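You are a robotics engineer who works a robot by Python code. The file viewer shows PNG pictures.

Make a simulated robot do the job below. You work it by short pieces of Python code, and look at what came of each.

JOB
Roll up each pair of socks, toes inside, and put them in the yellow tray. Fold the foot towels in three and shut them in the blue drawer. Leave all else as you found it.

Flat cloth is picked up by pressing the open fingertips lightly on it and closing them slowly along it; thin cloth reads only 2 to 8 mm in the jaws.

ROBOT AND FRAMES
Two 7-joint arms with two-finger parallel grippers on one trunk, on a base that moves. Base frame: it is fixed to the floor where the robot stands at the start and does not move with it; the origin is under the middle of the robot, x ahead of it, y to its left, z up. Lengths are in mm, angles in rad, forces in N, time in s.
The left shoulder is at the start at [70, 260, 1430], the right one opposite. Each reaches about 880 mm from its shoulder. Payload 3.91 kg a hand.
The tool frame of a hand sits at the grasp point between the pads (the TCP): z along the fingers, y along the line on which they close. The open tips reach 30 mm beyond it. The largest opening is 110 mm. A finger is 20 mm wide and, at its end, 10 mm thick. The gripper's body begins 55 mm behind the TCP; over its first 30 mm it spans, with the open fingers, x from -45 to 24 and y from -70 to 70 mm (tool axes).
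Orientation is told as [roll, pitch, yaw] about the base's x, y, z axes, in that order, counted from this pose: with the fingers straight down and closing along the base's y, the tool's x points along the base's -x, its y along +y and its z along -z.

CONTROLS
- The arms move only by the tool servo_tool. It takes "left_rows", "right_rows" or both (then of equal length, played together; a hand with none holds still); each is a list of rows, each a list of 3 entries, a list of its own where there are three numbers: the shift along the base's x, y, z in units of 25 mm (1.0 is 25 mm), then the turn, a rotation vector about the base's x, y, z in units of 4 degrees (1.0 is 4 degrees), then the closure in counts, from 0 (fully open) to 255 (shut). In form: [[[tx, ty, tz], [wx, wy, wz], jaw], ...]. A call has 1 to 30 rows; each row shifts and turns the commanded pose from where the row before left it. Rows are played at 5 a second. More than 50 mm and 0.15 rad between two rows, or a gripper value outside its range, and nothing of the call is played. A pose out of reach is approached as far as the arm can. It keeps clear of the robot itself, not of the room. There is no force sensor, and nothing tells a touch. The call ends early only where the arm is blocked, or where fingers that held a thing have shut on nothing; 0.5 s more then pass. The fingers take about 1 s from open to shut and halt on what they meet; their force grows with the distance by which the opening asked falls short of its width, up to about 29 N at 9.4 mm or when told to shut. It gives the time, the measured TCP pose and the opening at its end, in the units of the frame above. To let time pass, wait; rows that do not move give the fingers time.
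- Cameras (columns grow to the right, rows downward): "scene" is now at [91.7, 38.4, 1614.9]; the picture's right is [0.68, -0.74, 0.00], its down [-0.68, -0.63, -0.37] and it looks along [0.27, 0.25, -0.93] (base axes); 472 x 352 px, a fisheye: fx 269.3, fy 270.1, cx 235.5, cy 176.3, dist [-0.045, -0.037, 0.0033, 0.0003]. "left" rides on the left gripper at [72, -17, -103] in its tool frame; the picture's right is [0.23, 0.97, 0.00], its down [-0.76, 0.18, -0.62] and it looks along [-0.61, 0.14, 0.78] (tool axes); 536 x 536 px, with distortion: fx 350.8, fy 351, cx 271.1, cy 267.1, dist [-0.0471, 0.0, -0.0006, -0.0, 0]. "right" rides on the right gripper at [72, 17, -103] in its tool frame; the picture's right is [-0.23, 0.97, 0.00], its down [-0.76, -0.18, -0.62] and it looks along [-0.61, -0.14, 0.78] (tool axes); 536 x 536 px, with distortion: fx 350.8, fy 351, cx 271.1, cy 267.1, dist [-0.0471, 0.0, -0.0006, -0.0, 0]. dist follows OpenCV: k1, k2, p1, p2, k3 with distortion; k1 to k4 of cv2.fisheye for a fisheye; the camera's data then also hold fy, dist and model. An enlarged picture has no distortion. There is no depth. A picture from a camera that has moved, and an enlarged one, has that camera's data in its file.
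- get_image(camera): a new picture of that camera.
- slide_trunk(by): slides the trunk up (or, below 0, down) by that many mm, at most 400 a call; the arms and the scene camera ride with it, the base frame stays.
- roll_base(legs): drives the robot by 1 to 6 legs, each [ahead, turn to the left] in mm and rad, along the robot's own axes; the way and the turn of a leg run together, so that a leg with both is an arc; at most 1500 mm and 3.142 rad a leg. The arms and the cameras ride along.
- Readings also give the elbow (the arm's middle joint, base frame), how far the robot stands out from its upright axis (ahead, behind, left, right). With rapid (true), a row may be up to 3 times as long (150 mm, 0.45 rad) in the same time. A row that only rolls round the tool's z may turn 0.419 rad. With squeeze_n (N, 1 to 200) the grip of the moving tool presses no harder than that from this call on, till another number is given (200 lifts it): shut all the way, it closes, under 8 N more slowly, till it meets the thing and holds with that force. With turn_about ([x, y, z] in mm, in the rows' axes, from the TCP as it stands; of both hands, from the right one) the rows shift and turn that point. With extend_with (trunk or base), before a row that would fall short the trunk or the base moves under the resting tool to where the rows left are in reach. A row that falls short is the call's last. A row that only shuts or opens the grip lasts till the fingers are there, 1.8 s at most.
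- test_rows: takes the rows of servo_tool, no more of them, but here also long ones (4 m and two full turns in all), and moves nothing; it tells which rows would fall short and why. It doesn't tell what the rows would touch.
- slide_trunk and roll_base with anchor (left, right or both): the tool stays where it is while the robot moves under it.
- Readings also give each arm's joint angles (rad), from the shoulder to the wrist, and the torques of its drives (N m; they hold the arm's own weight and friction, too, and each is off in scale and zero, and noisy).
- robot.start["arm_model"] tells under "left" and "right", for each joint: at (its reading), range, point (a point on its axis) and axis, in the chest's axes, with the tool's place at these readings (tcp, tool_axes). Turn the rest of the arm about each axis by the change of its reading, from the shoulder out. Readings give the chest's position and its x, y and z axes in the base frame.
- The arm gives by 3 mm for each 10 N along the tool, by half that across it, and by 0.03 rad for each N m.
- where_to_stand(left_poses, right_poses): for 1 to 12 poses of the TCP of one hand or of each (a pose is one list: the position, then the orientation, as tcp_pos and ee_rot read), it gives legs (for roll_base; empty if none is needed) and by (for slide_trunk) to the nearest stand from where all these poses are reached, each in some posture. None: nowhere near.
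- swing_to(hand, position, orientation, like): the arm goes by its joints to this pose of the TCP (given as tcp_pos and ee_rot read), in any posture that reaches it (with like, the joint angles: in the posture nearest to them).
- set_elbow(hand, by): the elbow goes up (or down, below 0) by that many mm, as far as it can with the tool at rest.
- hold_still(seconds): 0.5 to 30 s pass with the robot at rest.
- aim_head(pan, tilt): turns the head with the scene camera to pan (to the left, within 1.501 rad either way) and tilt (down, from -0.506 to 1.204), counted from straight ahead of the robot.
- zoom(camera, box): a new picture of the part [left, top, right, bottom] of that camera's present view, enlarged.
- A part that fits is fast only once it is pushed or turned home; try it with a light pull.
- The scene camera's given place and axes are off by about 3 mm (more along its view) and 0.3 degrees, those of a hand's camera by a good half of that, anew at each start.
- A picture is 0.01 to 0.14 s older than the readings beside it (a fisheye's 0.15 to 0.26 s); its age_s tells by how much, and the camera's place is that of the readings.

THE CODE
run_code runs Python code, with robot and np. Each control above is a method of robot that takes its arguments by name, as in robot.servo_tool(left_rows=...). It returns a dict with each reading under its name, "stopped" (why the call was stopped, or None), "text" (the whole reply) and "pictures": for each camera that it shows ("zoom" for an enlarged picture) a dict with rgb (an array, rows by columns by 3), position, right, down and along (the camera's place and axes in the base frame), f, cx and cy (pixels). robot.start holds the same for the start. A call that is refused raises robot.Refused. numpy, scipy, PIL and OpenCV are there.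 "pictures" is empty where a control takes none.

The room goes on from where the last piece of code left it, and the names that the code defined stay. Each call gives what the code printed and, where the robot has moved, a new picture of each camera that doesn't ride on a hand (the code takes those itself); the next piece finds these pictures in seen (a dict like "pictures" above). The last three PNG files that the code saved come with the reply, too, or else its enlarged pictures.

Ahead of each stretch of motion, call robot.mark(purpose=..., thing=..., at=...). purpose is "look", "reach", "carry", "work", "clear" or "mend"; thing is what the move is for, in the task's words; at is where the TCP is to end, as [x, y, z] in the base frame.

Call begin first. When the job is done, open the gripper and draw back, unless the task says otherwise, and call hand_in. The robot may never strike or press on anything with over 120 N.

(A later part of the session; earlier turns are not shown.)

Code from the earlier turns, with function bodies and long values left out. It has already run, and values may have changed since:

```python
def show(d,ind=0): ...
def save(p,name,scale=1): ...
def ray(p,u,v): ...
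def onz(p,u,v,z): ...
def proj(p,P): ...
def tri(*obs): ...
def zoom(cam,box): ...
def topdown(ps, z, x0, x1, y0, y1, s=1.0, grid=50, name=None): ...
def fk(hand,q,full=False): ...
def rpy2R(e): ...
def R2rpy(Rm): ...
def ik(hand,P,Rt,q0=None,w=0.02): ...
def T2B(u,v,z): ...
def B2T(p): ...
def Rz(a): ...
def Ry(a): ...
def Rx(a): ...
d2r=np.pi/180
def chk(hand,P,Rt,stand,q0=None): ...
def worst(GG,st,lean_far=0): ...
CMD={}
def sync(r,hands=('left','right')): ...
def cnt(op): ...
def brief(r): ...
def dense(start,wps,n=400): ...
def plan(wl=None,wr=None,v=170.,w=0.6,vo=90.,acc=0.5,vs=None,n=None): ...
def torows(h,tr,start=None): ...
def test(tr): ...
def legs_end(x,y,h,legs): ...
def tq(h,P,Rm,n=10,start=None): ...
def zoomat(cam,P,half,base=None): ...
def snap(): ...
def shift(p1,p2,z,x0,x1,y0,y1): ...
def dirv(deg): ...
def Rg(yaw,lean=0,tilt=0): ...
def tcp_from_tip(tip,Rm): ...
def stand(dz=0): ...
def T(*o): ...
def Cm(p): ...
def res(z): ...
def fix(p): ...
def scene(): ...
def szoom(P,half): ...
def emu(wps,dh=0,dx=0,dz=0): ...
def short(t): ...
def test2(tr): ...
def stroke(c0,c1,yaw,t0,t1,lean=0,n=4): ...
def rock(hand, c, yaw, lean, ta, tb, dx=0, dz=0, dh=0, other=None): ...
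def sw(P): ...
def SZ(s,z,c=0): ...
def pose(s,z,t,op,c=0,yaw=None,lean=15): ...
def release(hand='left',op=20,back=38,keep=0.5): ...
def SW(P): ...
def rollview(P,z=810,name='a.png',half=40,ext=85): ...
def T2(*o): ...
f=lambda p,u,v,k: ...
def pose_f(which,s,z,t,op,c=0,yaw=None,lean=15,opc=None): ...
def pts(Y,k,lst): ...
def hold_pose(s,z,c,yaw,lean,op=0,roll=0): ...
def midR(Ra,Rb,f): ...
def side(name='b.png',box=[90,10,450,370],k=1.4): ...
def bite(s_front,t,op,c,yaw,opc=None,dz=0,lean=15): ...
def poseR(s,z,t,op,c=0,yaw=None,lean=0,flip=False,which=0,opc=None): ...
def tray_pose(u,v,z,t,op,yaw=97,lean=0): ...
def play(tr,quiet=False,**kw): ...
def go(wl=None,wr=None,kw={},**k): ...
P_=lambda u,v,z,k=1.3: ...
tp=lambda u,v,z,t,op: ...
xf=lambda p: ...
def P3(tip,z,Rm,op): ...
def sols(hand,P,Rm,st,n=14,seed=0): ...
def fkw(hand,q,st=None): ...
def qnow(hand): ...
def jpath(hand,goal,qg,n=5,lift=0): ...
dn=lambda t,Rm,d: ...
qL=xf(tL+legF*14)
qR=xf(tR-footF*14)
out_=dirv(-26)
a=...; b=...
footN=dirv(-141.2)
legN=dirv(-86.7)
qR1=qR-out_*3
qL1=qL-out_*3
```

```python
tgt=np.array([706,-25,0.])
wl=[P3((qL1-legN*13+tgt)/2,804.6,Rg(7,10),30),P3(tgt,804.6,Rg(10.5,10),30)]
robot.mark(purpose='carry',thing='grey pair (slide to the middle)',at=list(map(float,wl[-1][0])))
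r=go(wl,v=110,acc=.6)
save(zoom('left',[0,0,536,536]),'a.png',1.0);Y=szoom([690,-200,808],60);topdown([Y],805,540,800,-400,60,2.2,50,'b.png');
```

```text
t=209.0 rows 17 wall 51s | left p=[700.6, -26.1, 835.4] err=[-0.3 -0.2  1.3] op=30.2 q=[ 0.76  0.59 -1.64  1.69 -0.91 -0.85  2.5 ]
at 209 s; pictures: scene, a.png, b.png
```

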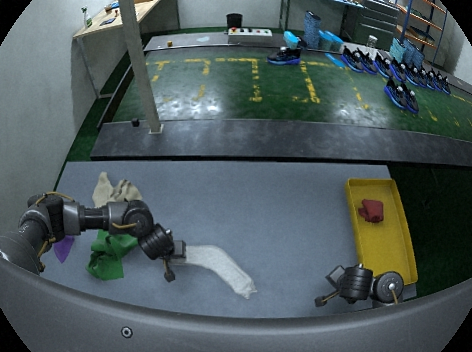

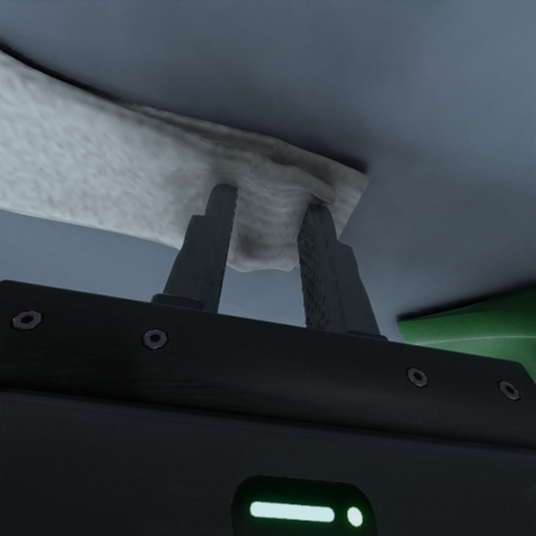

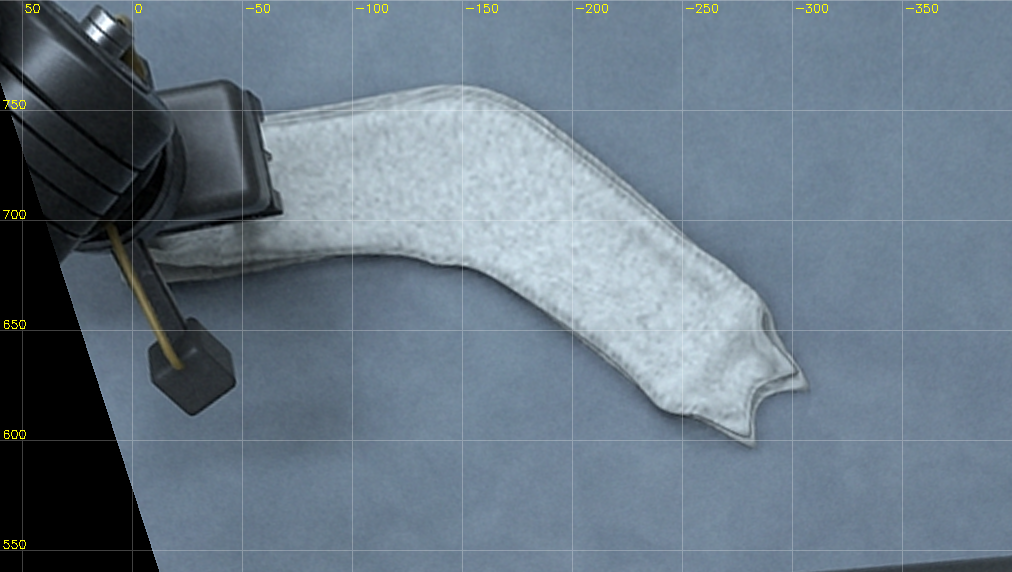

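```python
O=np.array([611,-294.5,0.]);YW=-38;g=dirv(YW+90);w=dirv(YW)
def pin(s_front,t,op,c,n,yaw=None,opc=None,press=1.2):
    """front fingertip pins n layers of sock; never lets the rear tip dig into the table"""
    zf=max(802.7+1.6*n-press,801.8+0.15*t+op*np.sin(t*d2r));return pose_f(1,s_front,zf,t,op,c,yaw=yaw,opc=opc)
for hy in(100,110,120):
    hp0=hold_pose(50,866,85,hy,45)
    qg,ep,er=chk('right',hp0[0],hp0[1],stand(),[0.255,0.295,-0.621,1.515,-1.194,-0.429,0.182])
    wr=jpath('right',hp0,qg,4,lift=15)
    wl=[P3(tgt,835,Rg(8,12),32),P3((tgt+SZ(25,0))/2,865,Rg(-15,15),32),pose_f(1,38,835,3,32,0),pin(38,3,32,0,2)]
    s1=test2(plan(wl,wr,vs=[100,170,150,50],w=.7))
    hp=hold_pose(56,818,25,hy,45)
    wl2=[pose(66,821,-46,0),pose(66,821,-46,0),pose(90,845,-46,15),pose(70,850,-10,30),bite(68,9,32,0,None),bite(68,24,10,0,None)]
    wr2=[hp0,hp,hp,hp,hp,hp]
    print(hy,np.round(qg,2),s1,'//',test2(plan(wl+wl2,wr+wr2,v=250,w=.73)))
```

```text
100 [ 0.24  0.4  -0.57  1.54 -1.24 -0.35  0.16] OK // OK
110 [ 0.34  0.38 -0.64  1.42 -1.34 -0.28  0.07] OK // OK
120 [ 0.45  0.34 -0.71  1.29 -1.44 -0.24 -0.05] OK // OK
at 209 s; pictures: scene
```

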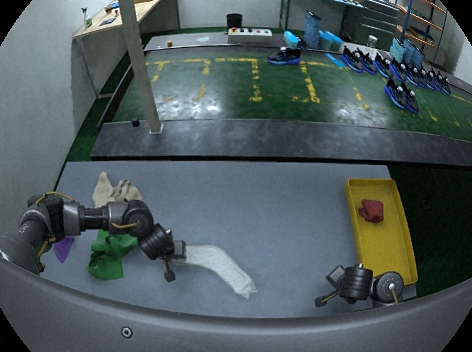

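```python
HY=115;hp0=hold_pose(50,866,85,HY,45)
qg,ep,er=chk('right',hp0[0],hp0[1],stand(),[0.255,0.295,-0.621,1.515,-1.194,-0.429,0.182])
wr=jpath('right',hp0,qg,4,lift=20);print([np.round(x[0]+30*x[1][:,2]) for x in wr],[np.round(x[0]+x[1]@[72,17,-103]) for x in wr])
robot.mark(purpose='reach',thing='toes of the grey pair',at=list(map(float,wl[-1][0])))
r=go(wl,wr,vs=[100,170,150,50],w=.7)
save(zoom('left',[110,70,410,370]),'a.png',1.0)
robot.mark(purpose='work',thing='grey socks: roll from the toes',at=list(map(float,pose(66,821,-46,0)[0])))
r=go([pin(38,5,18,0,2),pin(38,10,8,0,2),pin(38,12,5,0,2,opc=0)],vo=30,acc=.2)
save(zoom('left',[110,70,410,370]),'b.png',1.0);side('c.png',box=[150,10,510,370],k=1.1);
```

```text
[array([ 688., -450.,  845.]), array([ 703., -373.,  851.]), array([ 706., -326.,  857.]), array([ 709., -307.,  866.])] [array([ 594., -452.,  964.]), array([ 629., -457.,  954.]), array([ 688., -458.,  931.]), array([ 755., -446.,  909.])]
 t=214.0 rows 23 wall 30s | left p=[616.7, -273.0, 834.1] err=[-0.8  0.6  1.3] op=30.4 q=[ 0.77  0.02 -1.95  1.59 -0.93 -1.02  2.18] | right p=[717.1, -327.2, 888.0] err=[-0.6 -0.5  0.8] op=0.0 q=[ 0.47  0.43 -0.87  1.4  -1.26 -0.14  0.08]
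 t=215.7 rows 7 wall 25s | left p=[622.0, -266.4, 833.6] err=[-1.1  0.   1.1] op=3.4 q=[ 0.73 -0.05 -1.92  1.52 -1.15 -1.15  2.31]
at 216 s; pictures: scene, a.png, b.png, c.png
```

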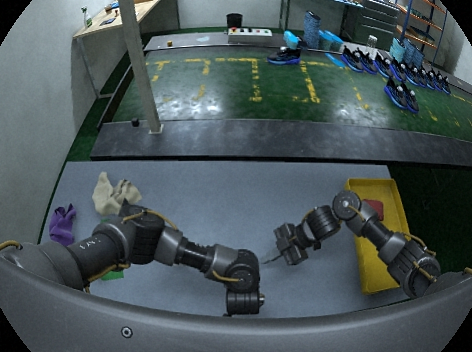

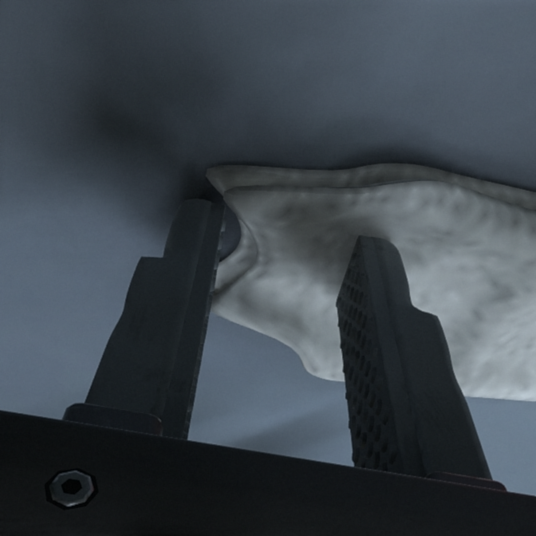

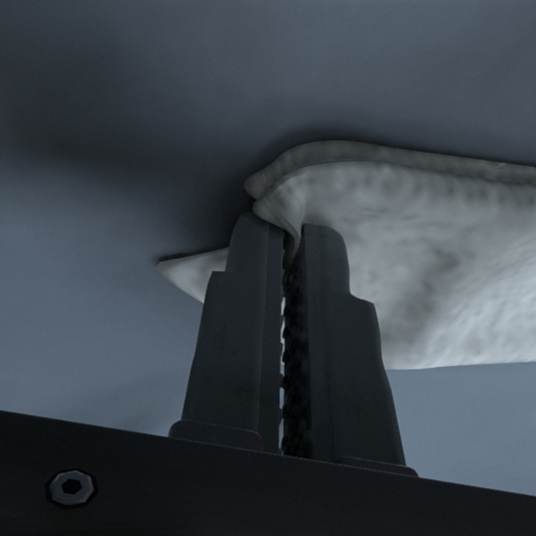

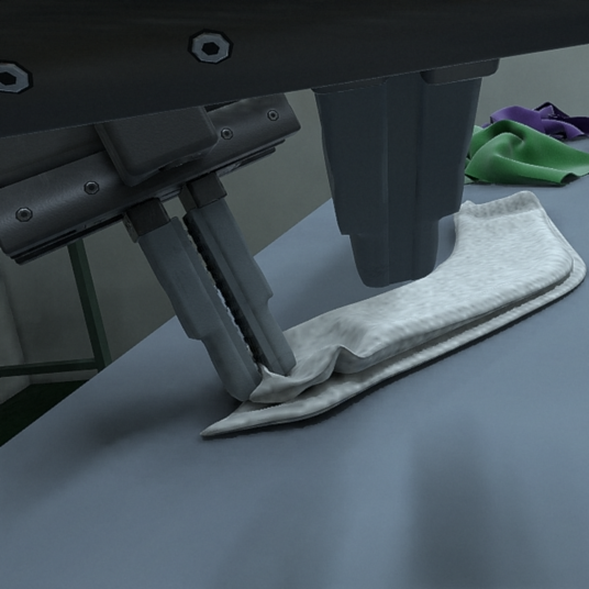

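```python
r=go([pose(40,817,0,0),pose(52,829,-20,0)],v=50,acc=.3)
save(zoom('left',[90,50,430,390]),'b.png',1.0);side('c.png',box=[150,10,510,370],k=1.1);
```

```text
t=217.5 rows 7 wall 26s | left p=[642.9, -240.2, 856.7] err=[-0.1  0.7  0.5] op=2.3 q=[ 0.86  0.3  -1.9   1.7  -0.6  -0.54  1.91]
at 218 s; pictures: scene, b.png, c.png
```

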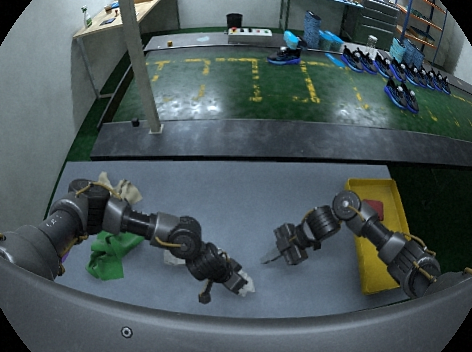

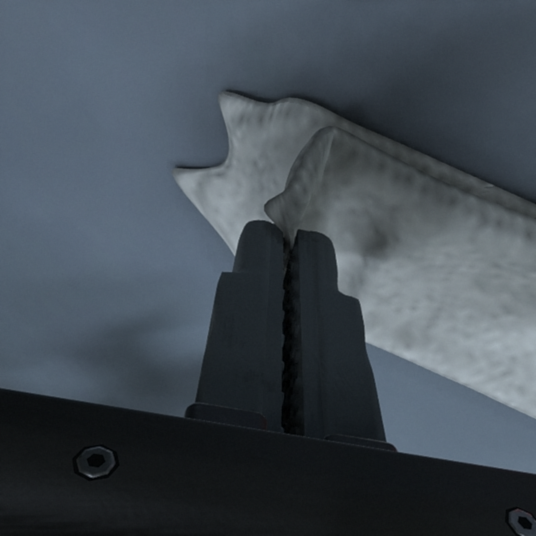

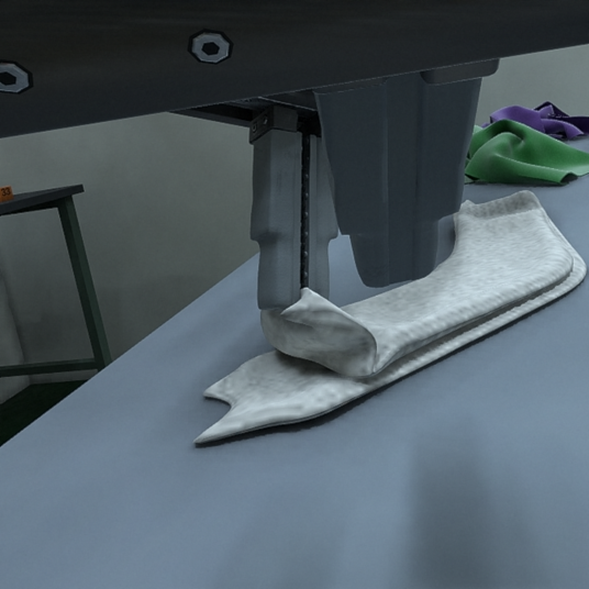

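```python
def pin2(s_front,op,c,diff,yaw=None,opc=None,press=1.3,tmax=18):
    from scipy.optimize import brentq
    t=min(tmax,brentq(lambda t:op*np.sin(t*d2r)+0.15*t-diff,0,60))
    return pose_f(1,s_front,802.7-press+0.15*t+op*np.sin(t*d2r),t,op,c,yaw=yaw,opc=opc)
robot.mark(purpose='mend',thing='grey toes (lower one was missed)',at=list(map(float,pin2(42,40,0,4.6)[0])))
r=go([pose(38,818,3,0),pose_f(1,42,817,5,40,0),pin2(42,40,0,4.6)],vs=[55,50,35],vo=55,acc=.3)
save(zoom('left',[110,70,410,370]),'a.png',1.0)
r=go([pin2(42,26,0,4.6),pin2(42,14,0,4.4),pin2(42,6,0,4.0,opc=0)],vo=30,acc=.2)
save(zoom('left',[110,70,410,370]),'b.png',1.0);side('c.png',box=[150,10,510,370],k=1.1);
```

```text
t=220.1 rows 11 wall 31s | left p=[616.0, -274.0, 834.0] err=[-0.8  0.5  1. ] op=39.9 q=[ 0.77 -0.01 -1.96  1.57 -0.99 -1.05  2.23]
 t=222.0 rows 8 wall 25s | left p=[623.0, -264.5, 833.5] err=[-1.1  0.6  1. ] op=4.0 q=[ 0.7  -0.09 -1.9   1.47 -1.28 -1.21  2.39]
at 222 s; pictures: scene, a.png, b.png, c.png
```

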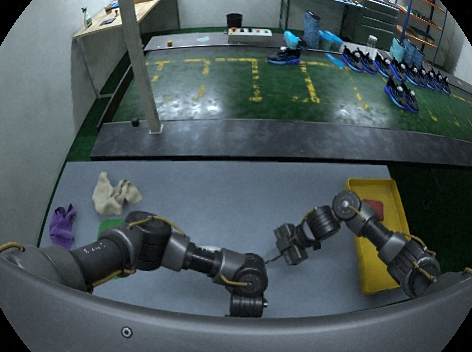

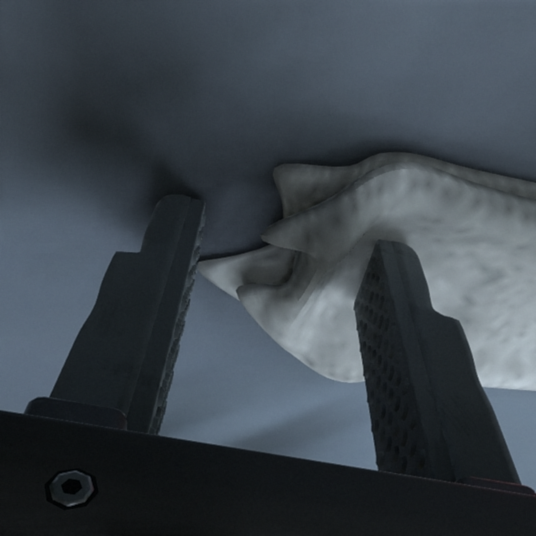

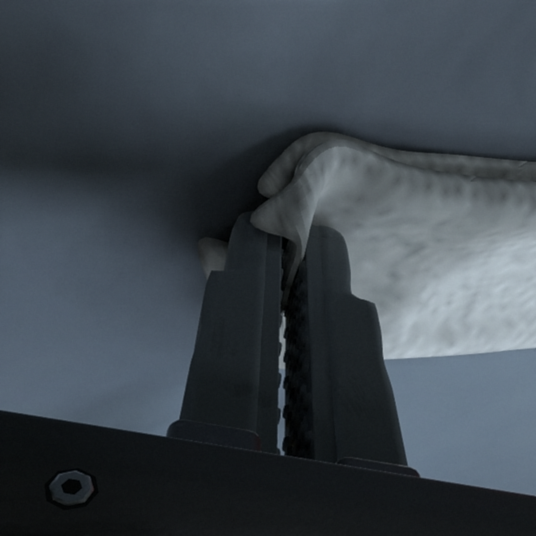

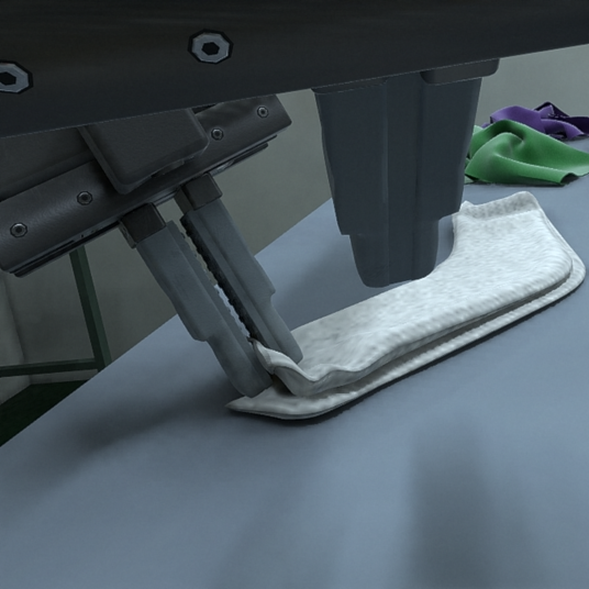

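```python
r=go([pose(44,817,4,0),pose(52,827,-14,0)],v=50,acc=.3)
save(zoom('left',[90,50,430,390]),'b.png',1.0);side('c.png',box=[150,10,510,370],k=1.1);
```

```text
t=223.7 rows 6 wall 22s | left p=[640.4, -242.5, 855.8] err=[-0.8  0.7  0.7] op=3.8 q=[ 0.86  0.25 -1.92  1.72 -0.67 -0.67  1.97]
at 224 s; pictures: scene, b.png, c.png
```

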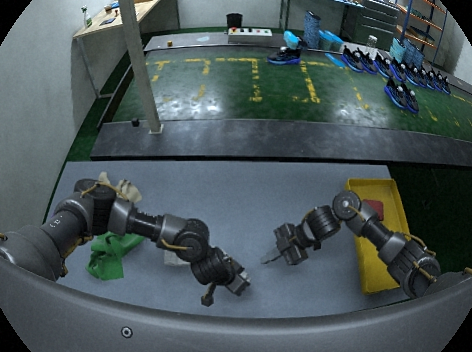

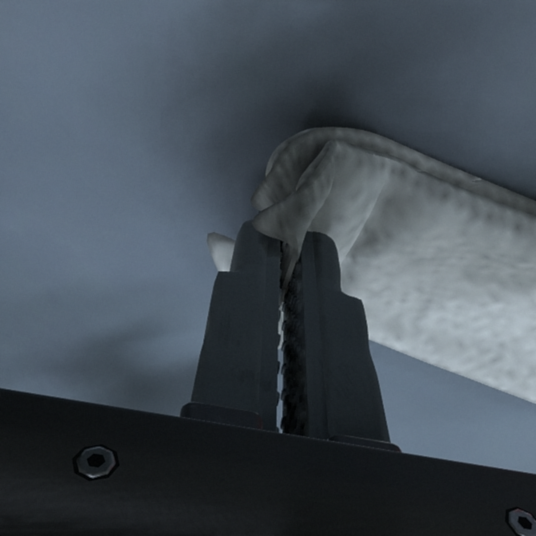

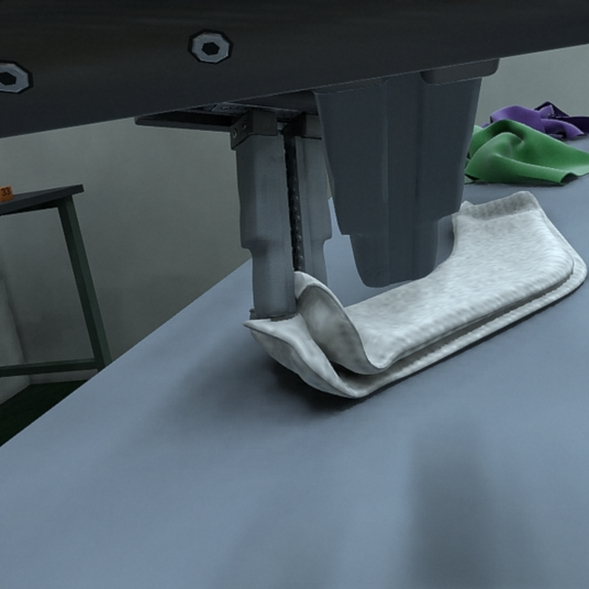

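```python
robot.mark(purpose='work',thing='grey socks: roll from the toes',at=list(map(float,pose(94,820,-46,0)[0])))
r=go([pose(72,832,-32,0),pose(94,820,-46,0)],v=55,acc=.3)
save(zoom('left',[70,20,450,400]),'a.png',1.0);side('b.png',box=[120,10,480,370],k=1.1);Y=szoom(SZ(85,812),22);save(Y,'c.png',1.2)
```

```text
t=225.7 rows 8 wall 30s | left p=[674.8, -198.3, 840.6] err=[-0.8  0.9  0.5] op=3.8 q=[ 0.82  0.41 -1.84  1.36 -0.5   0.23  1.71]
at 226 s; pictures: scene, a.png, b.png, c.png
```

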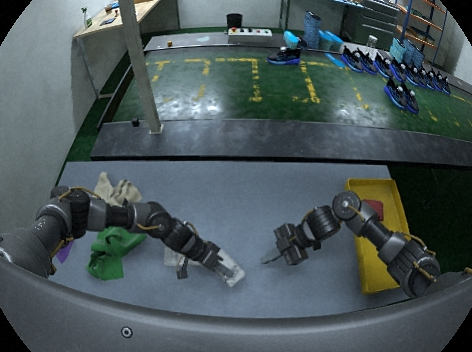

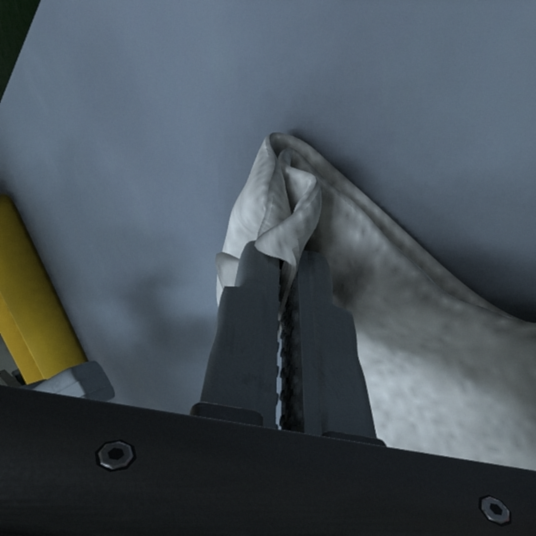

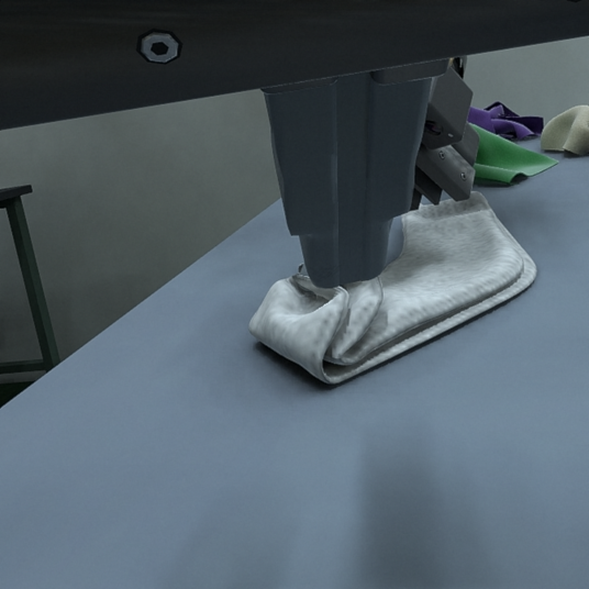

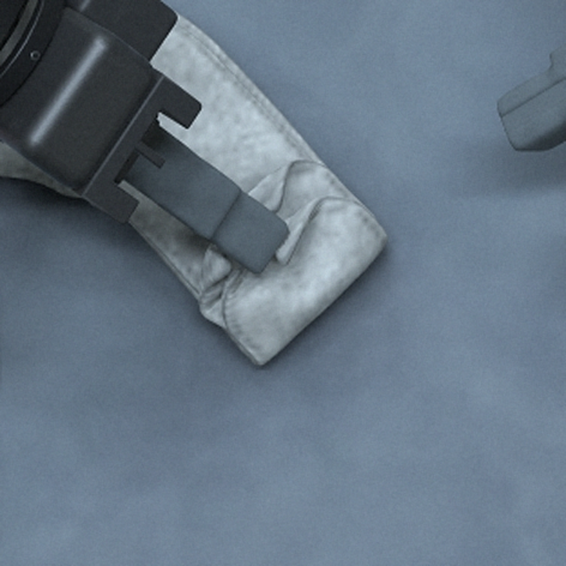

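```python
pts(Y,1.2,[('rear in',(260,365),806),('rear out',(387,238),806),('lower shoulder out',(340,198),820),('upper shoulder out',(305,162),815),('front in',(200,305),812)])
r=go(None,[hold_pose(72,842,42,HY,45),hold_pose(77,826,28,HY,45),hold_pose(78,815,25,HY,45)],vs=[90,60,35],acc=.3)
r=go(release(op=16,back=32),vs=[30,50],vo=30,acc=0.3)
save(zoom('left',[70,0,450,380]),'a.png',1.0);Y=szoom(SZ(85,812),22);save(Y,'c.png',1.2)
```

```text
rear in [ 66.  -28.7 806. ]; rear out [ 64.7  36.5 806. ]; lower shoulder out [ 85.   31.4 820. ]; upper shoulder out [104.7  32.4 815. ]; front in [ 95.4 -31.  812. ]; 
 t=227.9 rows 8 wall 43s | right p=[687.0, -268.9, 836.1] err=[-0.7 -1.2 -0.1] op=0.0 q=[ 0.43  0.29 -0.95  1.23 -1.12 -0.19 -0.04]
 t=230.0 rows 8 wall 36s | left p=[679.7, -178.4, 866.0] err=[-0.4  1.5  0. ] op=16.0 q=[ 0.86  0.48 -1.82  1.46 -0.53  0.22  1.73]
at 230 s; pictures: scene, a.png, c.png
```

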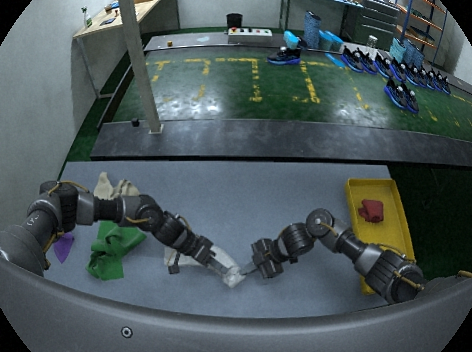

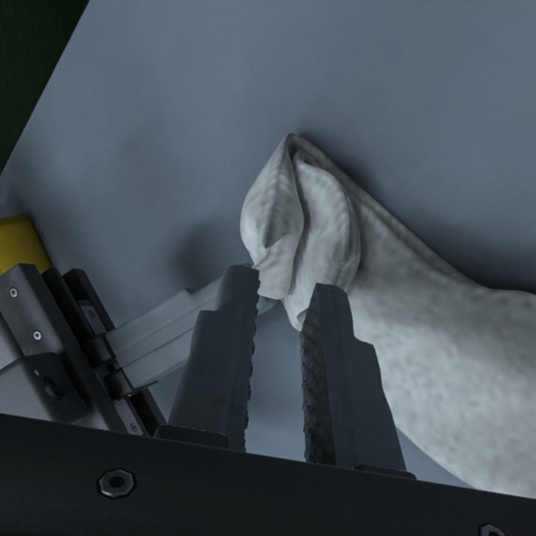

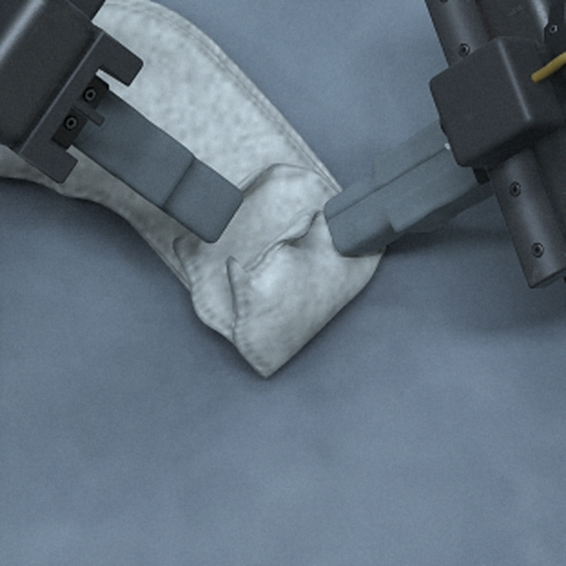

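```python
wl=[pose(105,862,-25,30,-3),pose_f(1,72,852,10,34,-3),pose_f(1,79,826,10,35,-3),pin2(88,35,-3,7.5)]
r=go(wl,vs=[100,100,70,40])
save(zoom('left',[90,50,430,390]),'c.png',0.9)
r=go([pin2(88,22,-3,7.5,tmax=22),pin2(88,12,-3,7,tmax=22),pin2(88,8,-3,6.5,opc=0,tmax=22)],vo=30,acc=.2)
save(zoom('left',[90,50,430,390]),'a.png',1.0);side(box=[120,10,500,390],k=1.0);
```

```text
t=233.3 rows 15 wall 57s | left p=[641.8, -236.0, 835.6] err=[-1.2  0.   1.2] op=35.9 q=[ 0.86 -0.01 -2.06  1.6  -1.02 -1.02  2.34]
 t=234.9 rows 7 wall 42s | left p=[647.0, -229.6, 834.5] err=[-0.7  0.4  1.4] op=5.7 q=[ 0.78 -0.12 -2.02  1.45 -1.39 -1.18  2.57]
at 235 s; pictures: scene, c.png, a.png, b.png
```

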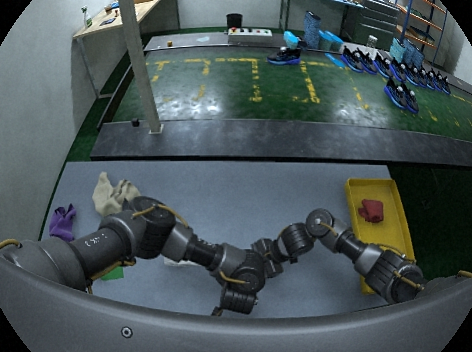

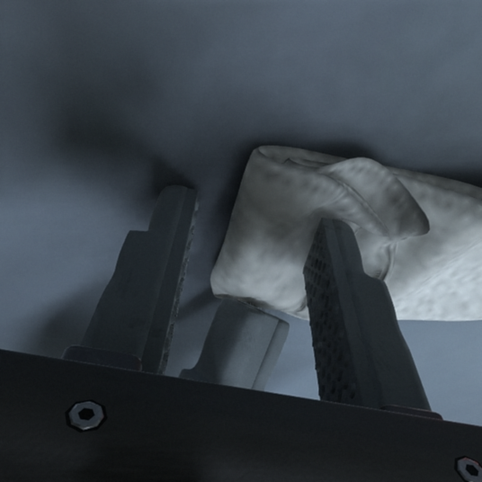

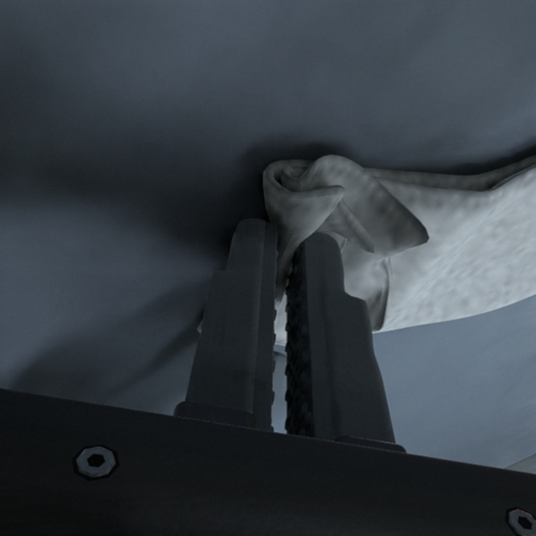

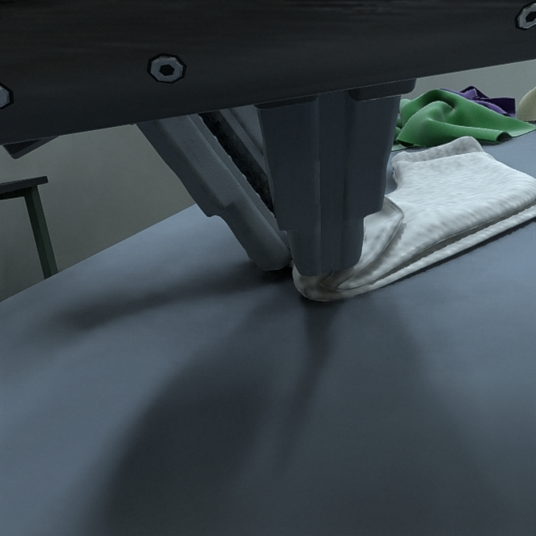

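```python
hp1=hold_pose(112,862,80,HY,45)
r=go([CMD['left'],pose(90,822,10,0,-2),pose(104,841,-20,0,-1),pose(120,841,-42,0,0)],[hold_pose(78,835,40,HY,45),hold_pose(88,852,62,HY,45),hold_pose(102,860,75,HY,45),hp1],v=65,acc=.3)
save(zoom('left',[70,20,450,400]),'c.png',0.9)
r=go([pose(136,832,-45,0,0),pose(152,822,-45,0,0)],v=45,acc=.3)
save(zoom('left',[70,20,450,400]),'a.png',1.0);Y=szoom(SZ(140,812),22);save(Y,'b.png',1.2)
```

```text
t=238.2 rows 14 wall 76s | left p=[689.9, -178.5, 863.1] err=[-0.8  1.4  0.6] op=4.6 q=[ 0.93  0.45 -1.93  1.48 -0.46  0.17  1.79] | right p=[751.4, -275.2, 883.4] err=[-0.6 -0.5  0.2] op=0.0 q=[ 0.57  0.29 -0.92  1.18 -1.24 -0.13  0.03]
 t=239.6 rows 6 wall 33s | left p=[710.4, -152.6, 842.5] err=[-0.7  1.2  0. ] op=4.6 q=[ 0.91  0.44 -1.94  1.3  -0.45  0.36  1.72]
at 240 s; pictures: scene, c.png, a.png, b.png
```

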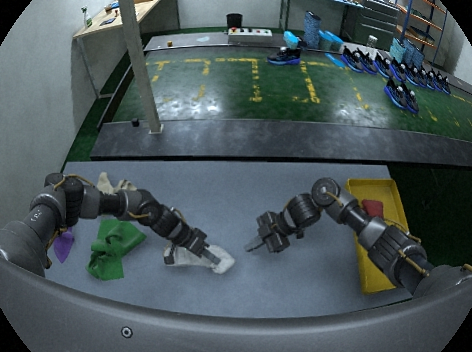

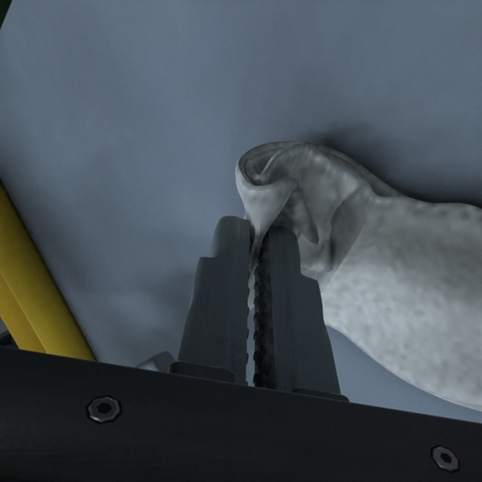

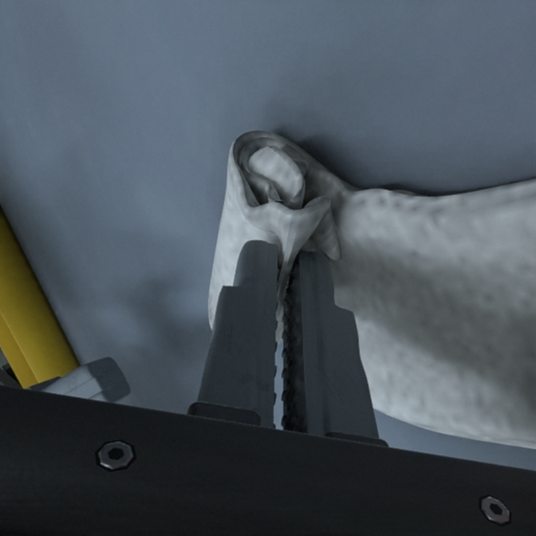

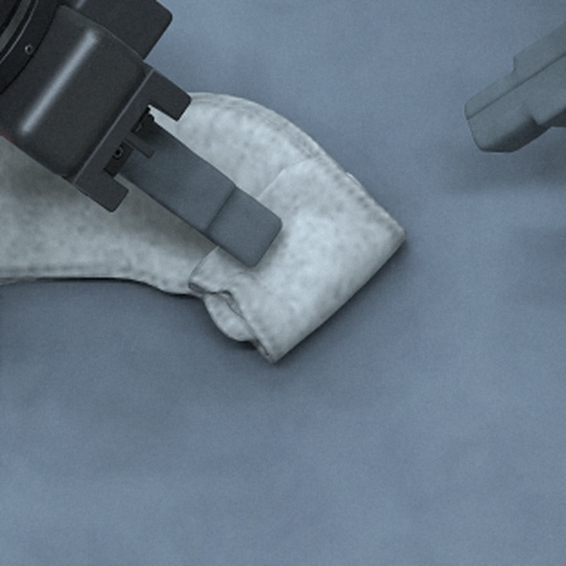

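```python
pts(Y,1.2,[('rear in',(273,362),808),('rear out',(405,233),808),('front out',(315,155),820),('front in',(190,283),820),('inner edge',(130,279),803)])
r=go(None,[hold_pose(138,842,45,HY,45),hold_pose(144,828,31,HY,45),hold_pose(145,817,28,HY,45)],vs=[90,60,35],acc=.3)
r=go(release(op=16,back=32),vs=[30,50],vo=30,acc=0.3)
save(zoom('left',[70,0,450,380]),'a.png',1.0);Y=szoom(SZ(150,812),24);save(Y,'c.png',1.2)
```

```text
rear in [117.1 -25.6 808. ]; rear out [116.7  43.5 808. ]; front out [160.3  37.1 820. ]; front in [157.5 -30.3 820. ]; inner edge [179.5 -43.6 803. ]; 
 t=244.0 rows 8 wall 38s | right p=[730.8, -217.4, 838.6] err=[-0.5 -0.7  0.4] op=0.0 q=[ 0.56  0.14 -1.    0.96 -1.1  -0.13 -0.08]
 t=246.0 rows 8 wall 45s | left p=[714.5, -133.3, 868.3] err=[-1.   1.3 -0.1] op=15.8 q=[ 0.97  0.51 -1.95  1.39 -0.46  0.36  1.75]
at 246 s; pictures: scene, a.png, c.png
```

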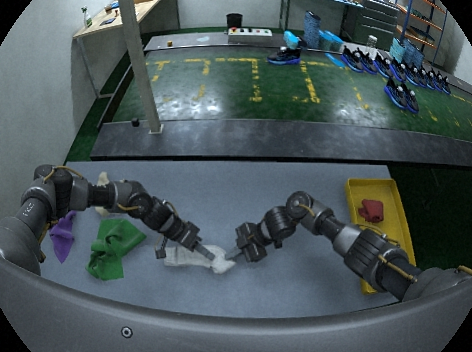

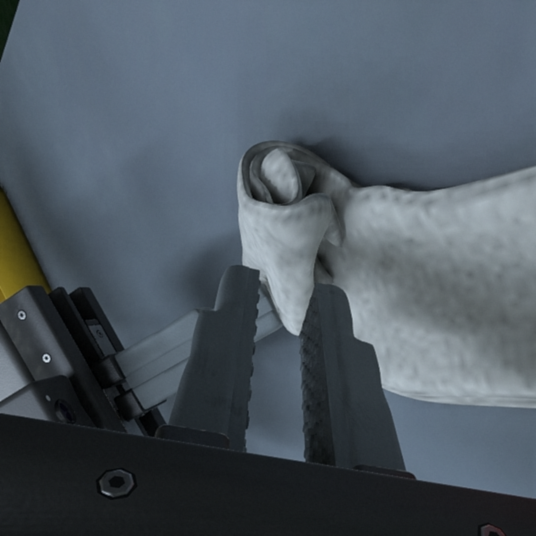

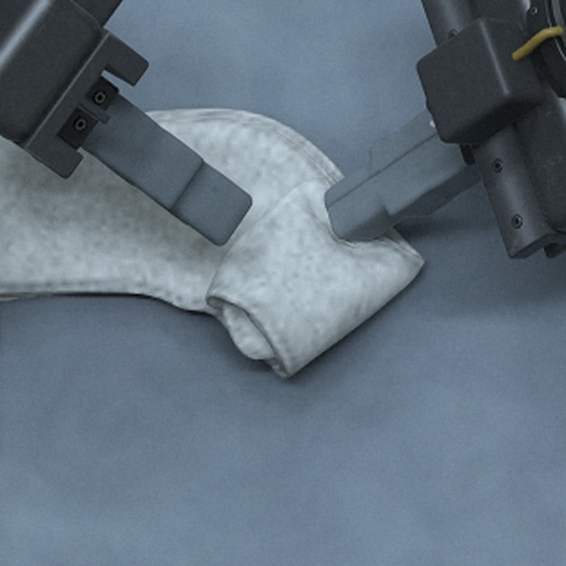

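```python
wl=[pose(160,864,-25,30,-1),pose_f(1,128,850,12,33,-1),pose_f(1,132,828,13,34,-1),pin2(136,34,-1,10)]
r=go(wl,vs=[100,100,70,40])
r=go([pin2(136,22,-1,10,tmax=20),pin2(136,13,-1,9,tmax=20),pin2(136,9,-1,8,opc=0,tmax=20)],vo=30,acc=.2)
save(zoom('left',[90,50,430,390]),'a.png',1.0)
hp2=hold_pose(165,866,85,105,45)
r=go([CMD['left'],pose(139,825,10,0,-3,yaw=-33),pose(156,847,-15,0,-10,yaw=-22),pose(176,848,-38,0,-18,yaw=-10)],[hold_pose(145,837,43,HY,45),hold_pose(150,853,64,112,45),hold_pose(158,862,78,108,45),hp2],v=65,acc=.3)
save(zoom('left',[70,20,450,400]),'c.png',1.0)
```

```text
t=252.4 rows 15 wall 74s | left p=[672.5, -199.4, 837.5] err=[-1.   0.9  1.9] op=32.3 q=[ 0.96  0.02 -2.15  1.62 -0.99 -0.99  2.38]
 t=255.0 rows 7 wall 79s | left p=[677.8, -193.1, 836.3] err=[-1.3 -0.   3.1] op=3.4 q=[ 0.91 -0.03 -2.12  1.55 -1.18 -1.07  2.47]
 t=258.5 rows 14 wall 89s | left p=[699.8, -124.6, 871.8] err=[-0.8  1.2  1. ] op=2.7 q=[ 0.89  0.66 -1.97  1.72 -0.15 -0.2   2.05] | right p=[784.7, -238.2, 887.8] err=[-0.4 -0.9  0.6] op=0.0 q=[ 0.58  0.22 -0.88  1.14 -1.13 -0.19  0.12]
at 259 s; pictures: scene, a.png, c.png
```

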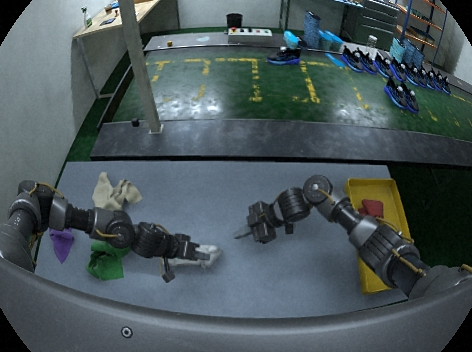

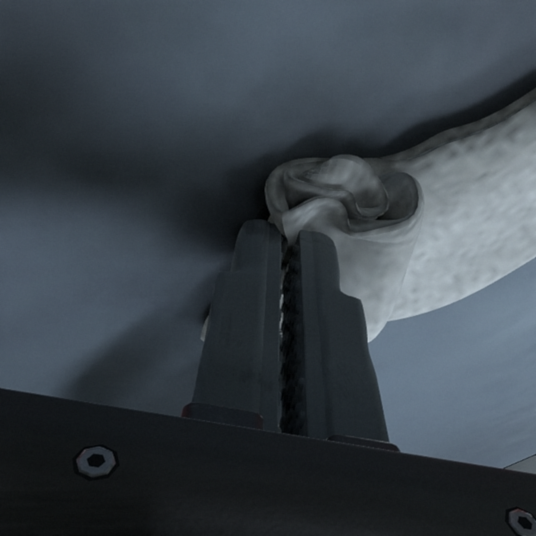

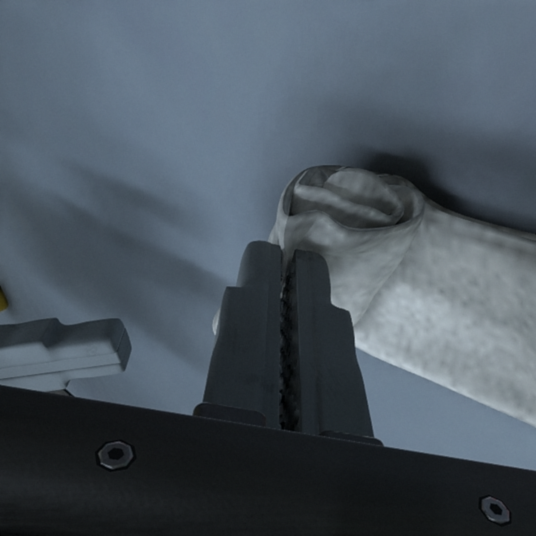

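```python
r=go([pose(192,843,-45,0,-24,yaw=-1),pose(207,836,-45,0,-31,yaw=6)],v=45,acc=.3)
save(zoom('left',[70,20,450,400]),'a.png',1.0);side('b.png',box=[60,10,420,370],k=1.0);Y=szoom(SZ(190,812,-20),24);save(Y,'c.png',1.2)
```

```text
t=260.5 rows 6 wall 45s | left p=[703.7, -91.2, 856.5] err=[-0.4  1.5  0. ] op=2.7 q=[ 0.71  0.75 -1.89  1.67  0.08 -0.14  2.09]
at 261 s; pictures: scene, a.png, b.png, c.png
```

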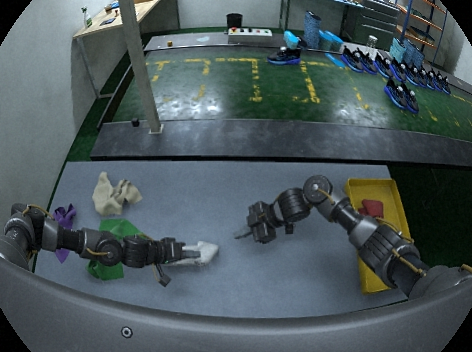

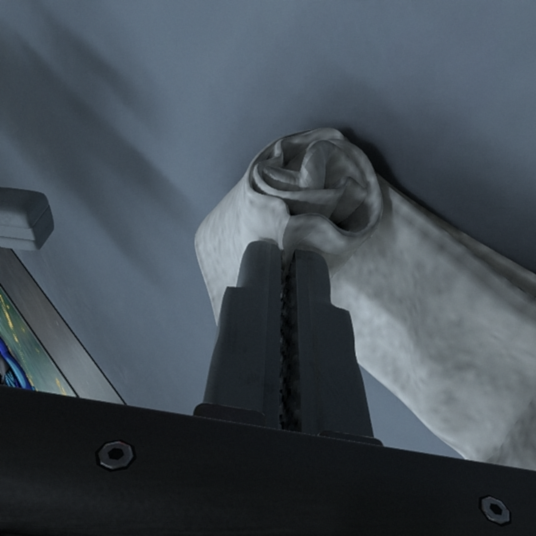

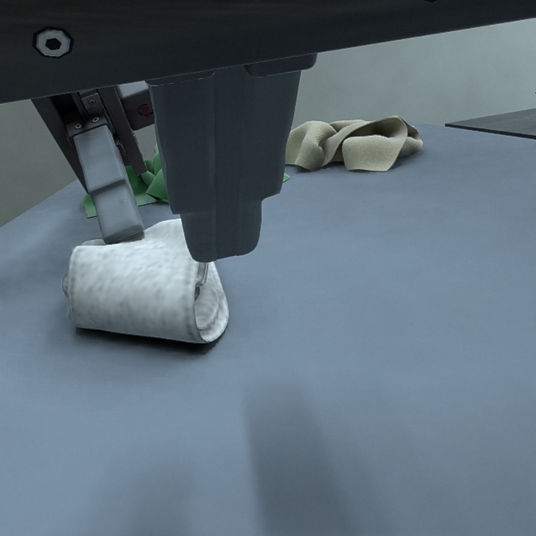

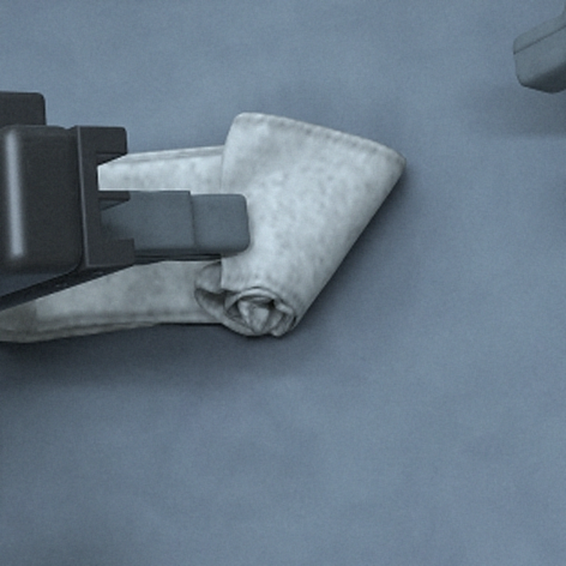

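```python
O=SZ(207,0,-31);YW=8;g=dirv(YW+90);w=dirv(YW)
r=go([pose(24,834,-45,0,-1),pose(46,822,-45,0,-2)],v=40,acc=.3)
save(zoom('left',[70,20,450,400]),'a.png',1.0);Y=szoom(SZ(30,812,0),24);save(Y,'c.png',1.2)
```

```text
t=264.0 rows 8 wall 48s | left p=[694.3, -46.5, 842.9] err=[-0.8  1.3  0.4] op=2.7 q=[ 0.68  0.81 -1.9   1.62  0.13 -0.06  2.07]
at 264 s; pictures: scene, a.png, c.png
```

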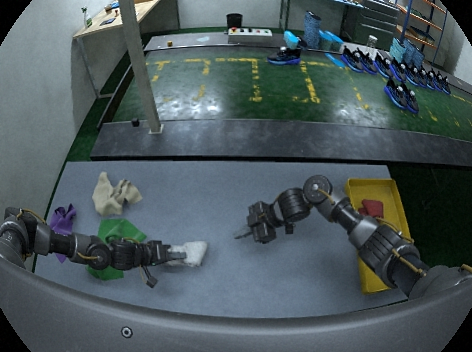

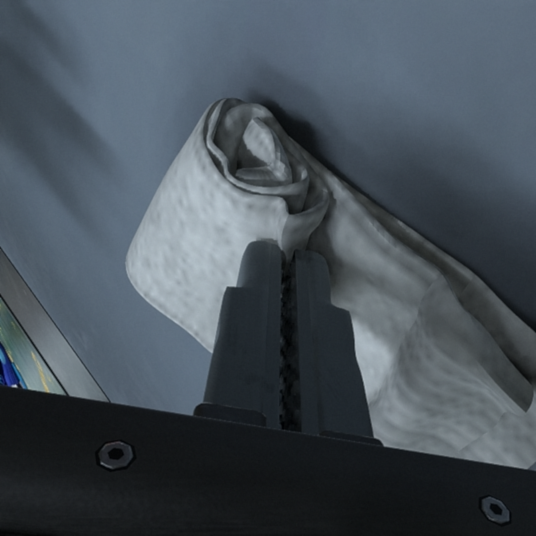

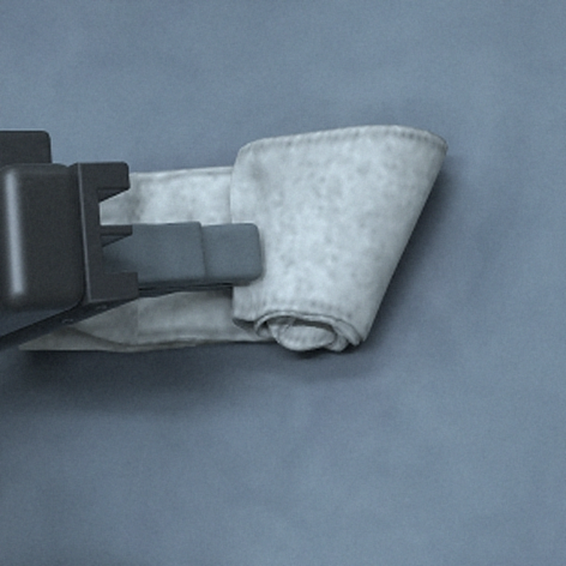

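```python
r=go(release(op=15,back=32),vs=[30,45],vo=25,acc=0.3)
save(zoom('left',[70,0,450,380]),'a.png',1.0);Y=szoom(SZ(40,812,0),24);save(Y,'c.png',1.2)
```

```text
t=266.2 rows 9 wall 48s | left p=[683.9, -30.5, 869.6] err=[-0.6  1.1  0.9] op=14.5 q=[ 0.7   0.9  -1.9   1.73  0.11 -0.08  2.06]
at 266 s; pictures: scene, a.png, c.png
```

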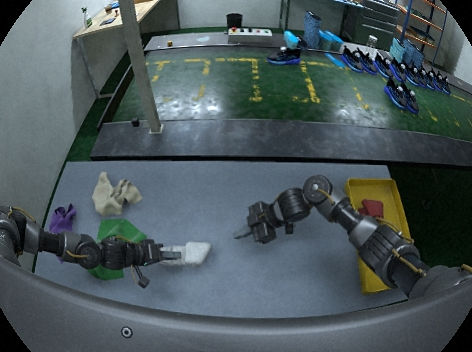

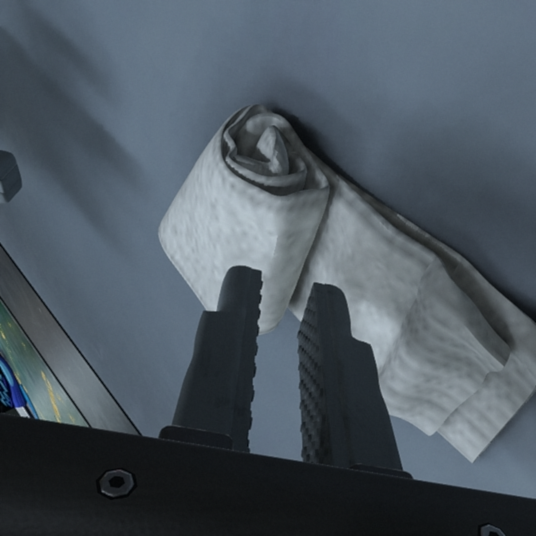

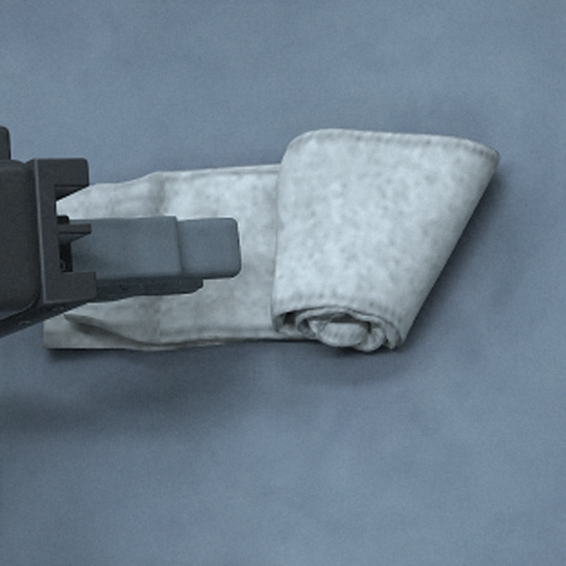

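```python
pts(Y,1.2,[('rear in',(400,348),808),('rear out',(498,155),810),('front out',(282,150),820),('front in',(273,315),820),('cuff in',(45,347),805)])
A_=onz(Y,400/1.2,348/1.2,808);B_=onz(Y,498/1.2,155/1.2,810);M_=A_+(B_-A_)*0.55;yb=np.degrees(np.arctan2(*(B_-A_)[[1,0]]));print(SW(M_),yb)
Oleg=O.copy();gleg=g.copy();wleg=w.copy()
O=M_*[1,1,0];YW=-17;g=dirv(YW+90);w=dirv(YW)
wl=[pose(60,868,-20,32,-8,yaw=-3),pose_f(1,29,850,10,40,0),pin2(30,40,0,10)]
r=go(wl,vs=[110,110,45])
r=go([pin2(30,26,0,10,tmax=20),pin2(30,15,0,9,tmax=20),pin2(30,10,0,8,opc=0,tmax=20)],vo=30,acc=.2)
save(zoom('left',[90,50,430,390]),'a.png',1.0)
O=Oleg;YW=8;g=gleg;w=wleg;print(SW(CMD['left'][0]+30*CMD['left'][1][:,2]))
```

```text
rear in [ -4.2 -33.6 808. ]; rear out [-38.5  41.6 810. ]; front out [ 46.6  40.6 820. ]; front in [ 43.4 -24.3 820. ]; cuff in [132.5 -31.3 805. ]; 
[-23.1   7.8 809.1] -16.54503683000271
 t=269.6 rows 16 wall 33s | left p=[718.7, -126.8, 838.5] err=[-0.1  0.7  2.9] op=39.7 q=[ 0.99  0.17 -2.06  1.58 -1.02 -0.91  2.57]
 t=271.3 rows 8 wall 54s | left p=[721.6, -118.9, 837.6] err=[-0.4 -1.8  4.3] op=7.6 q=[ 0.95  0.09 -2.05  1.49 -1.23 -0.97  2.69]
[ -0.2  18.5 806.1]
at 271 s; pictures: scene, a.png
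```

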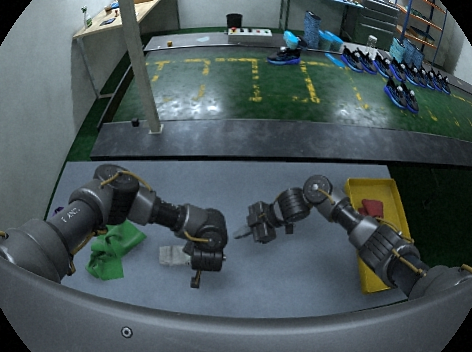

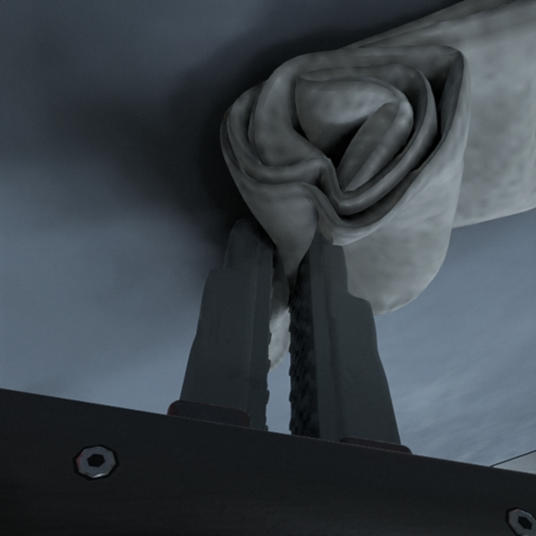

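```python
Rready=Rg(5,0,18);Rc=CMD['right'][1]
wl=[pose(-55,818,14,0,18,yaw=-17),pose(-122,826,10,0,17,yaw=-16),pose(-117,847,0,0,16,yaw=-10),pose(-88,860,-22,0,15,yaw=4)]
wr=[(np.array([780,-325,915.]),midR(Rc,Rready,.25),20),(np.array([770,-400,930.]),midR(Rc,Rready,.55),55),(np.array([765,-425,930.]),midR(Rc,Rready,.75),80),(np.array([760,-430,930.]),Rready,95)]
r=go(wl,wr,vs=[110,110,60,60],w=.7,acc=.4)
save(zoom('left',[70,0,450,380]),'b.png',0.9)
r=go([pose(-56,852,-40,0,13,yaw=17),pose(-34,836,-45,0,12,yaw=24),pose(-22,824,-45,0,12,yaw=25)],v=50,acc=.3)
save(zoom('left',[70,0,450,380]),'a.png',1.0);Y=szoom(SZ(-50,812,0),24);save(Y,'c.png',1.2)
```

```text
t=275.1 rows 16 wall 74s | left p=[732.6, -185.9, 888.1] err=[-0.   1.2  1.2] op=6.7 q=[ 0.92  0.42 -1.84  1.77 -0.51 -0.73  2.47] | right p=[759.7, -430.8, 930.8] err=[-0.3 -0.8  0.8] op=93.5 q=[ 0.66  0.68 -1.1   1.8  -1.26 -0.48  2.34]
 t=277.7 rows 11 wall 43s | left p=[712.7, -116.0, 845.1] err=[-0.6  1.1  0.6] op=6.7 q=[ 0.58  0.66 -1.83  1.68  0.3  -0.42  2.16]
at 278 s; pictures: scene, b.png, a.png, c.png
```

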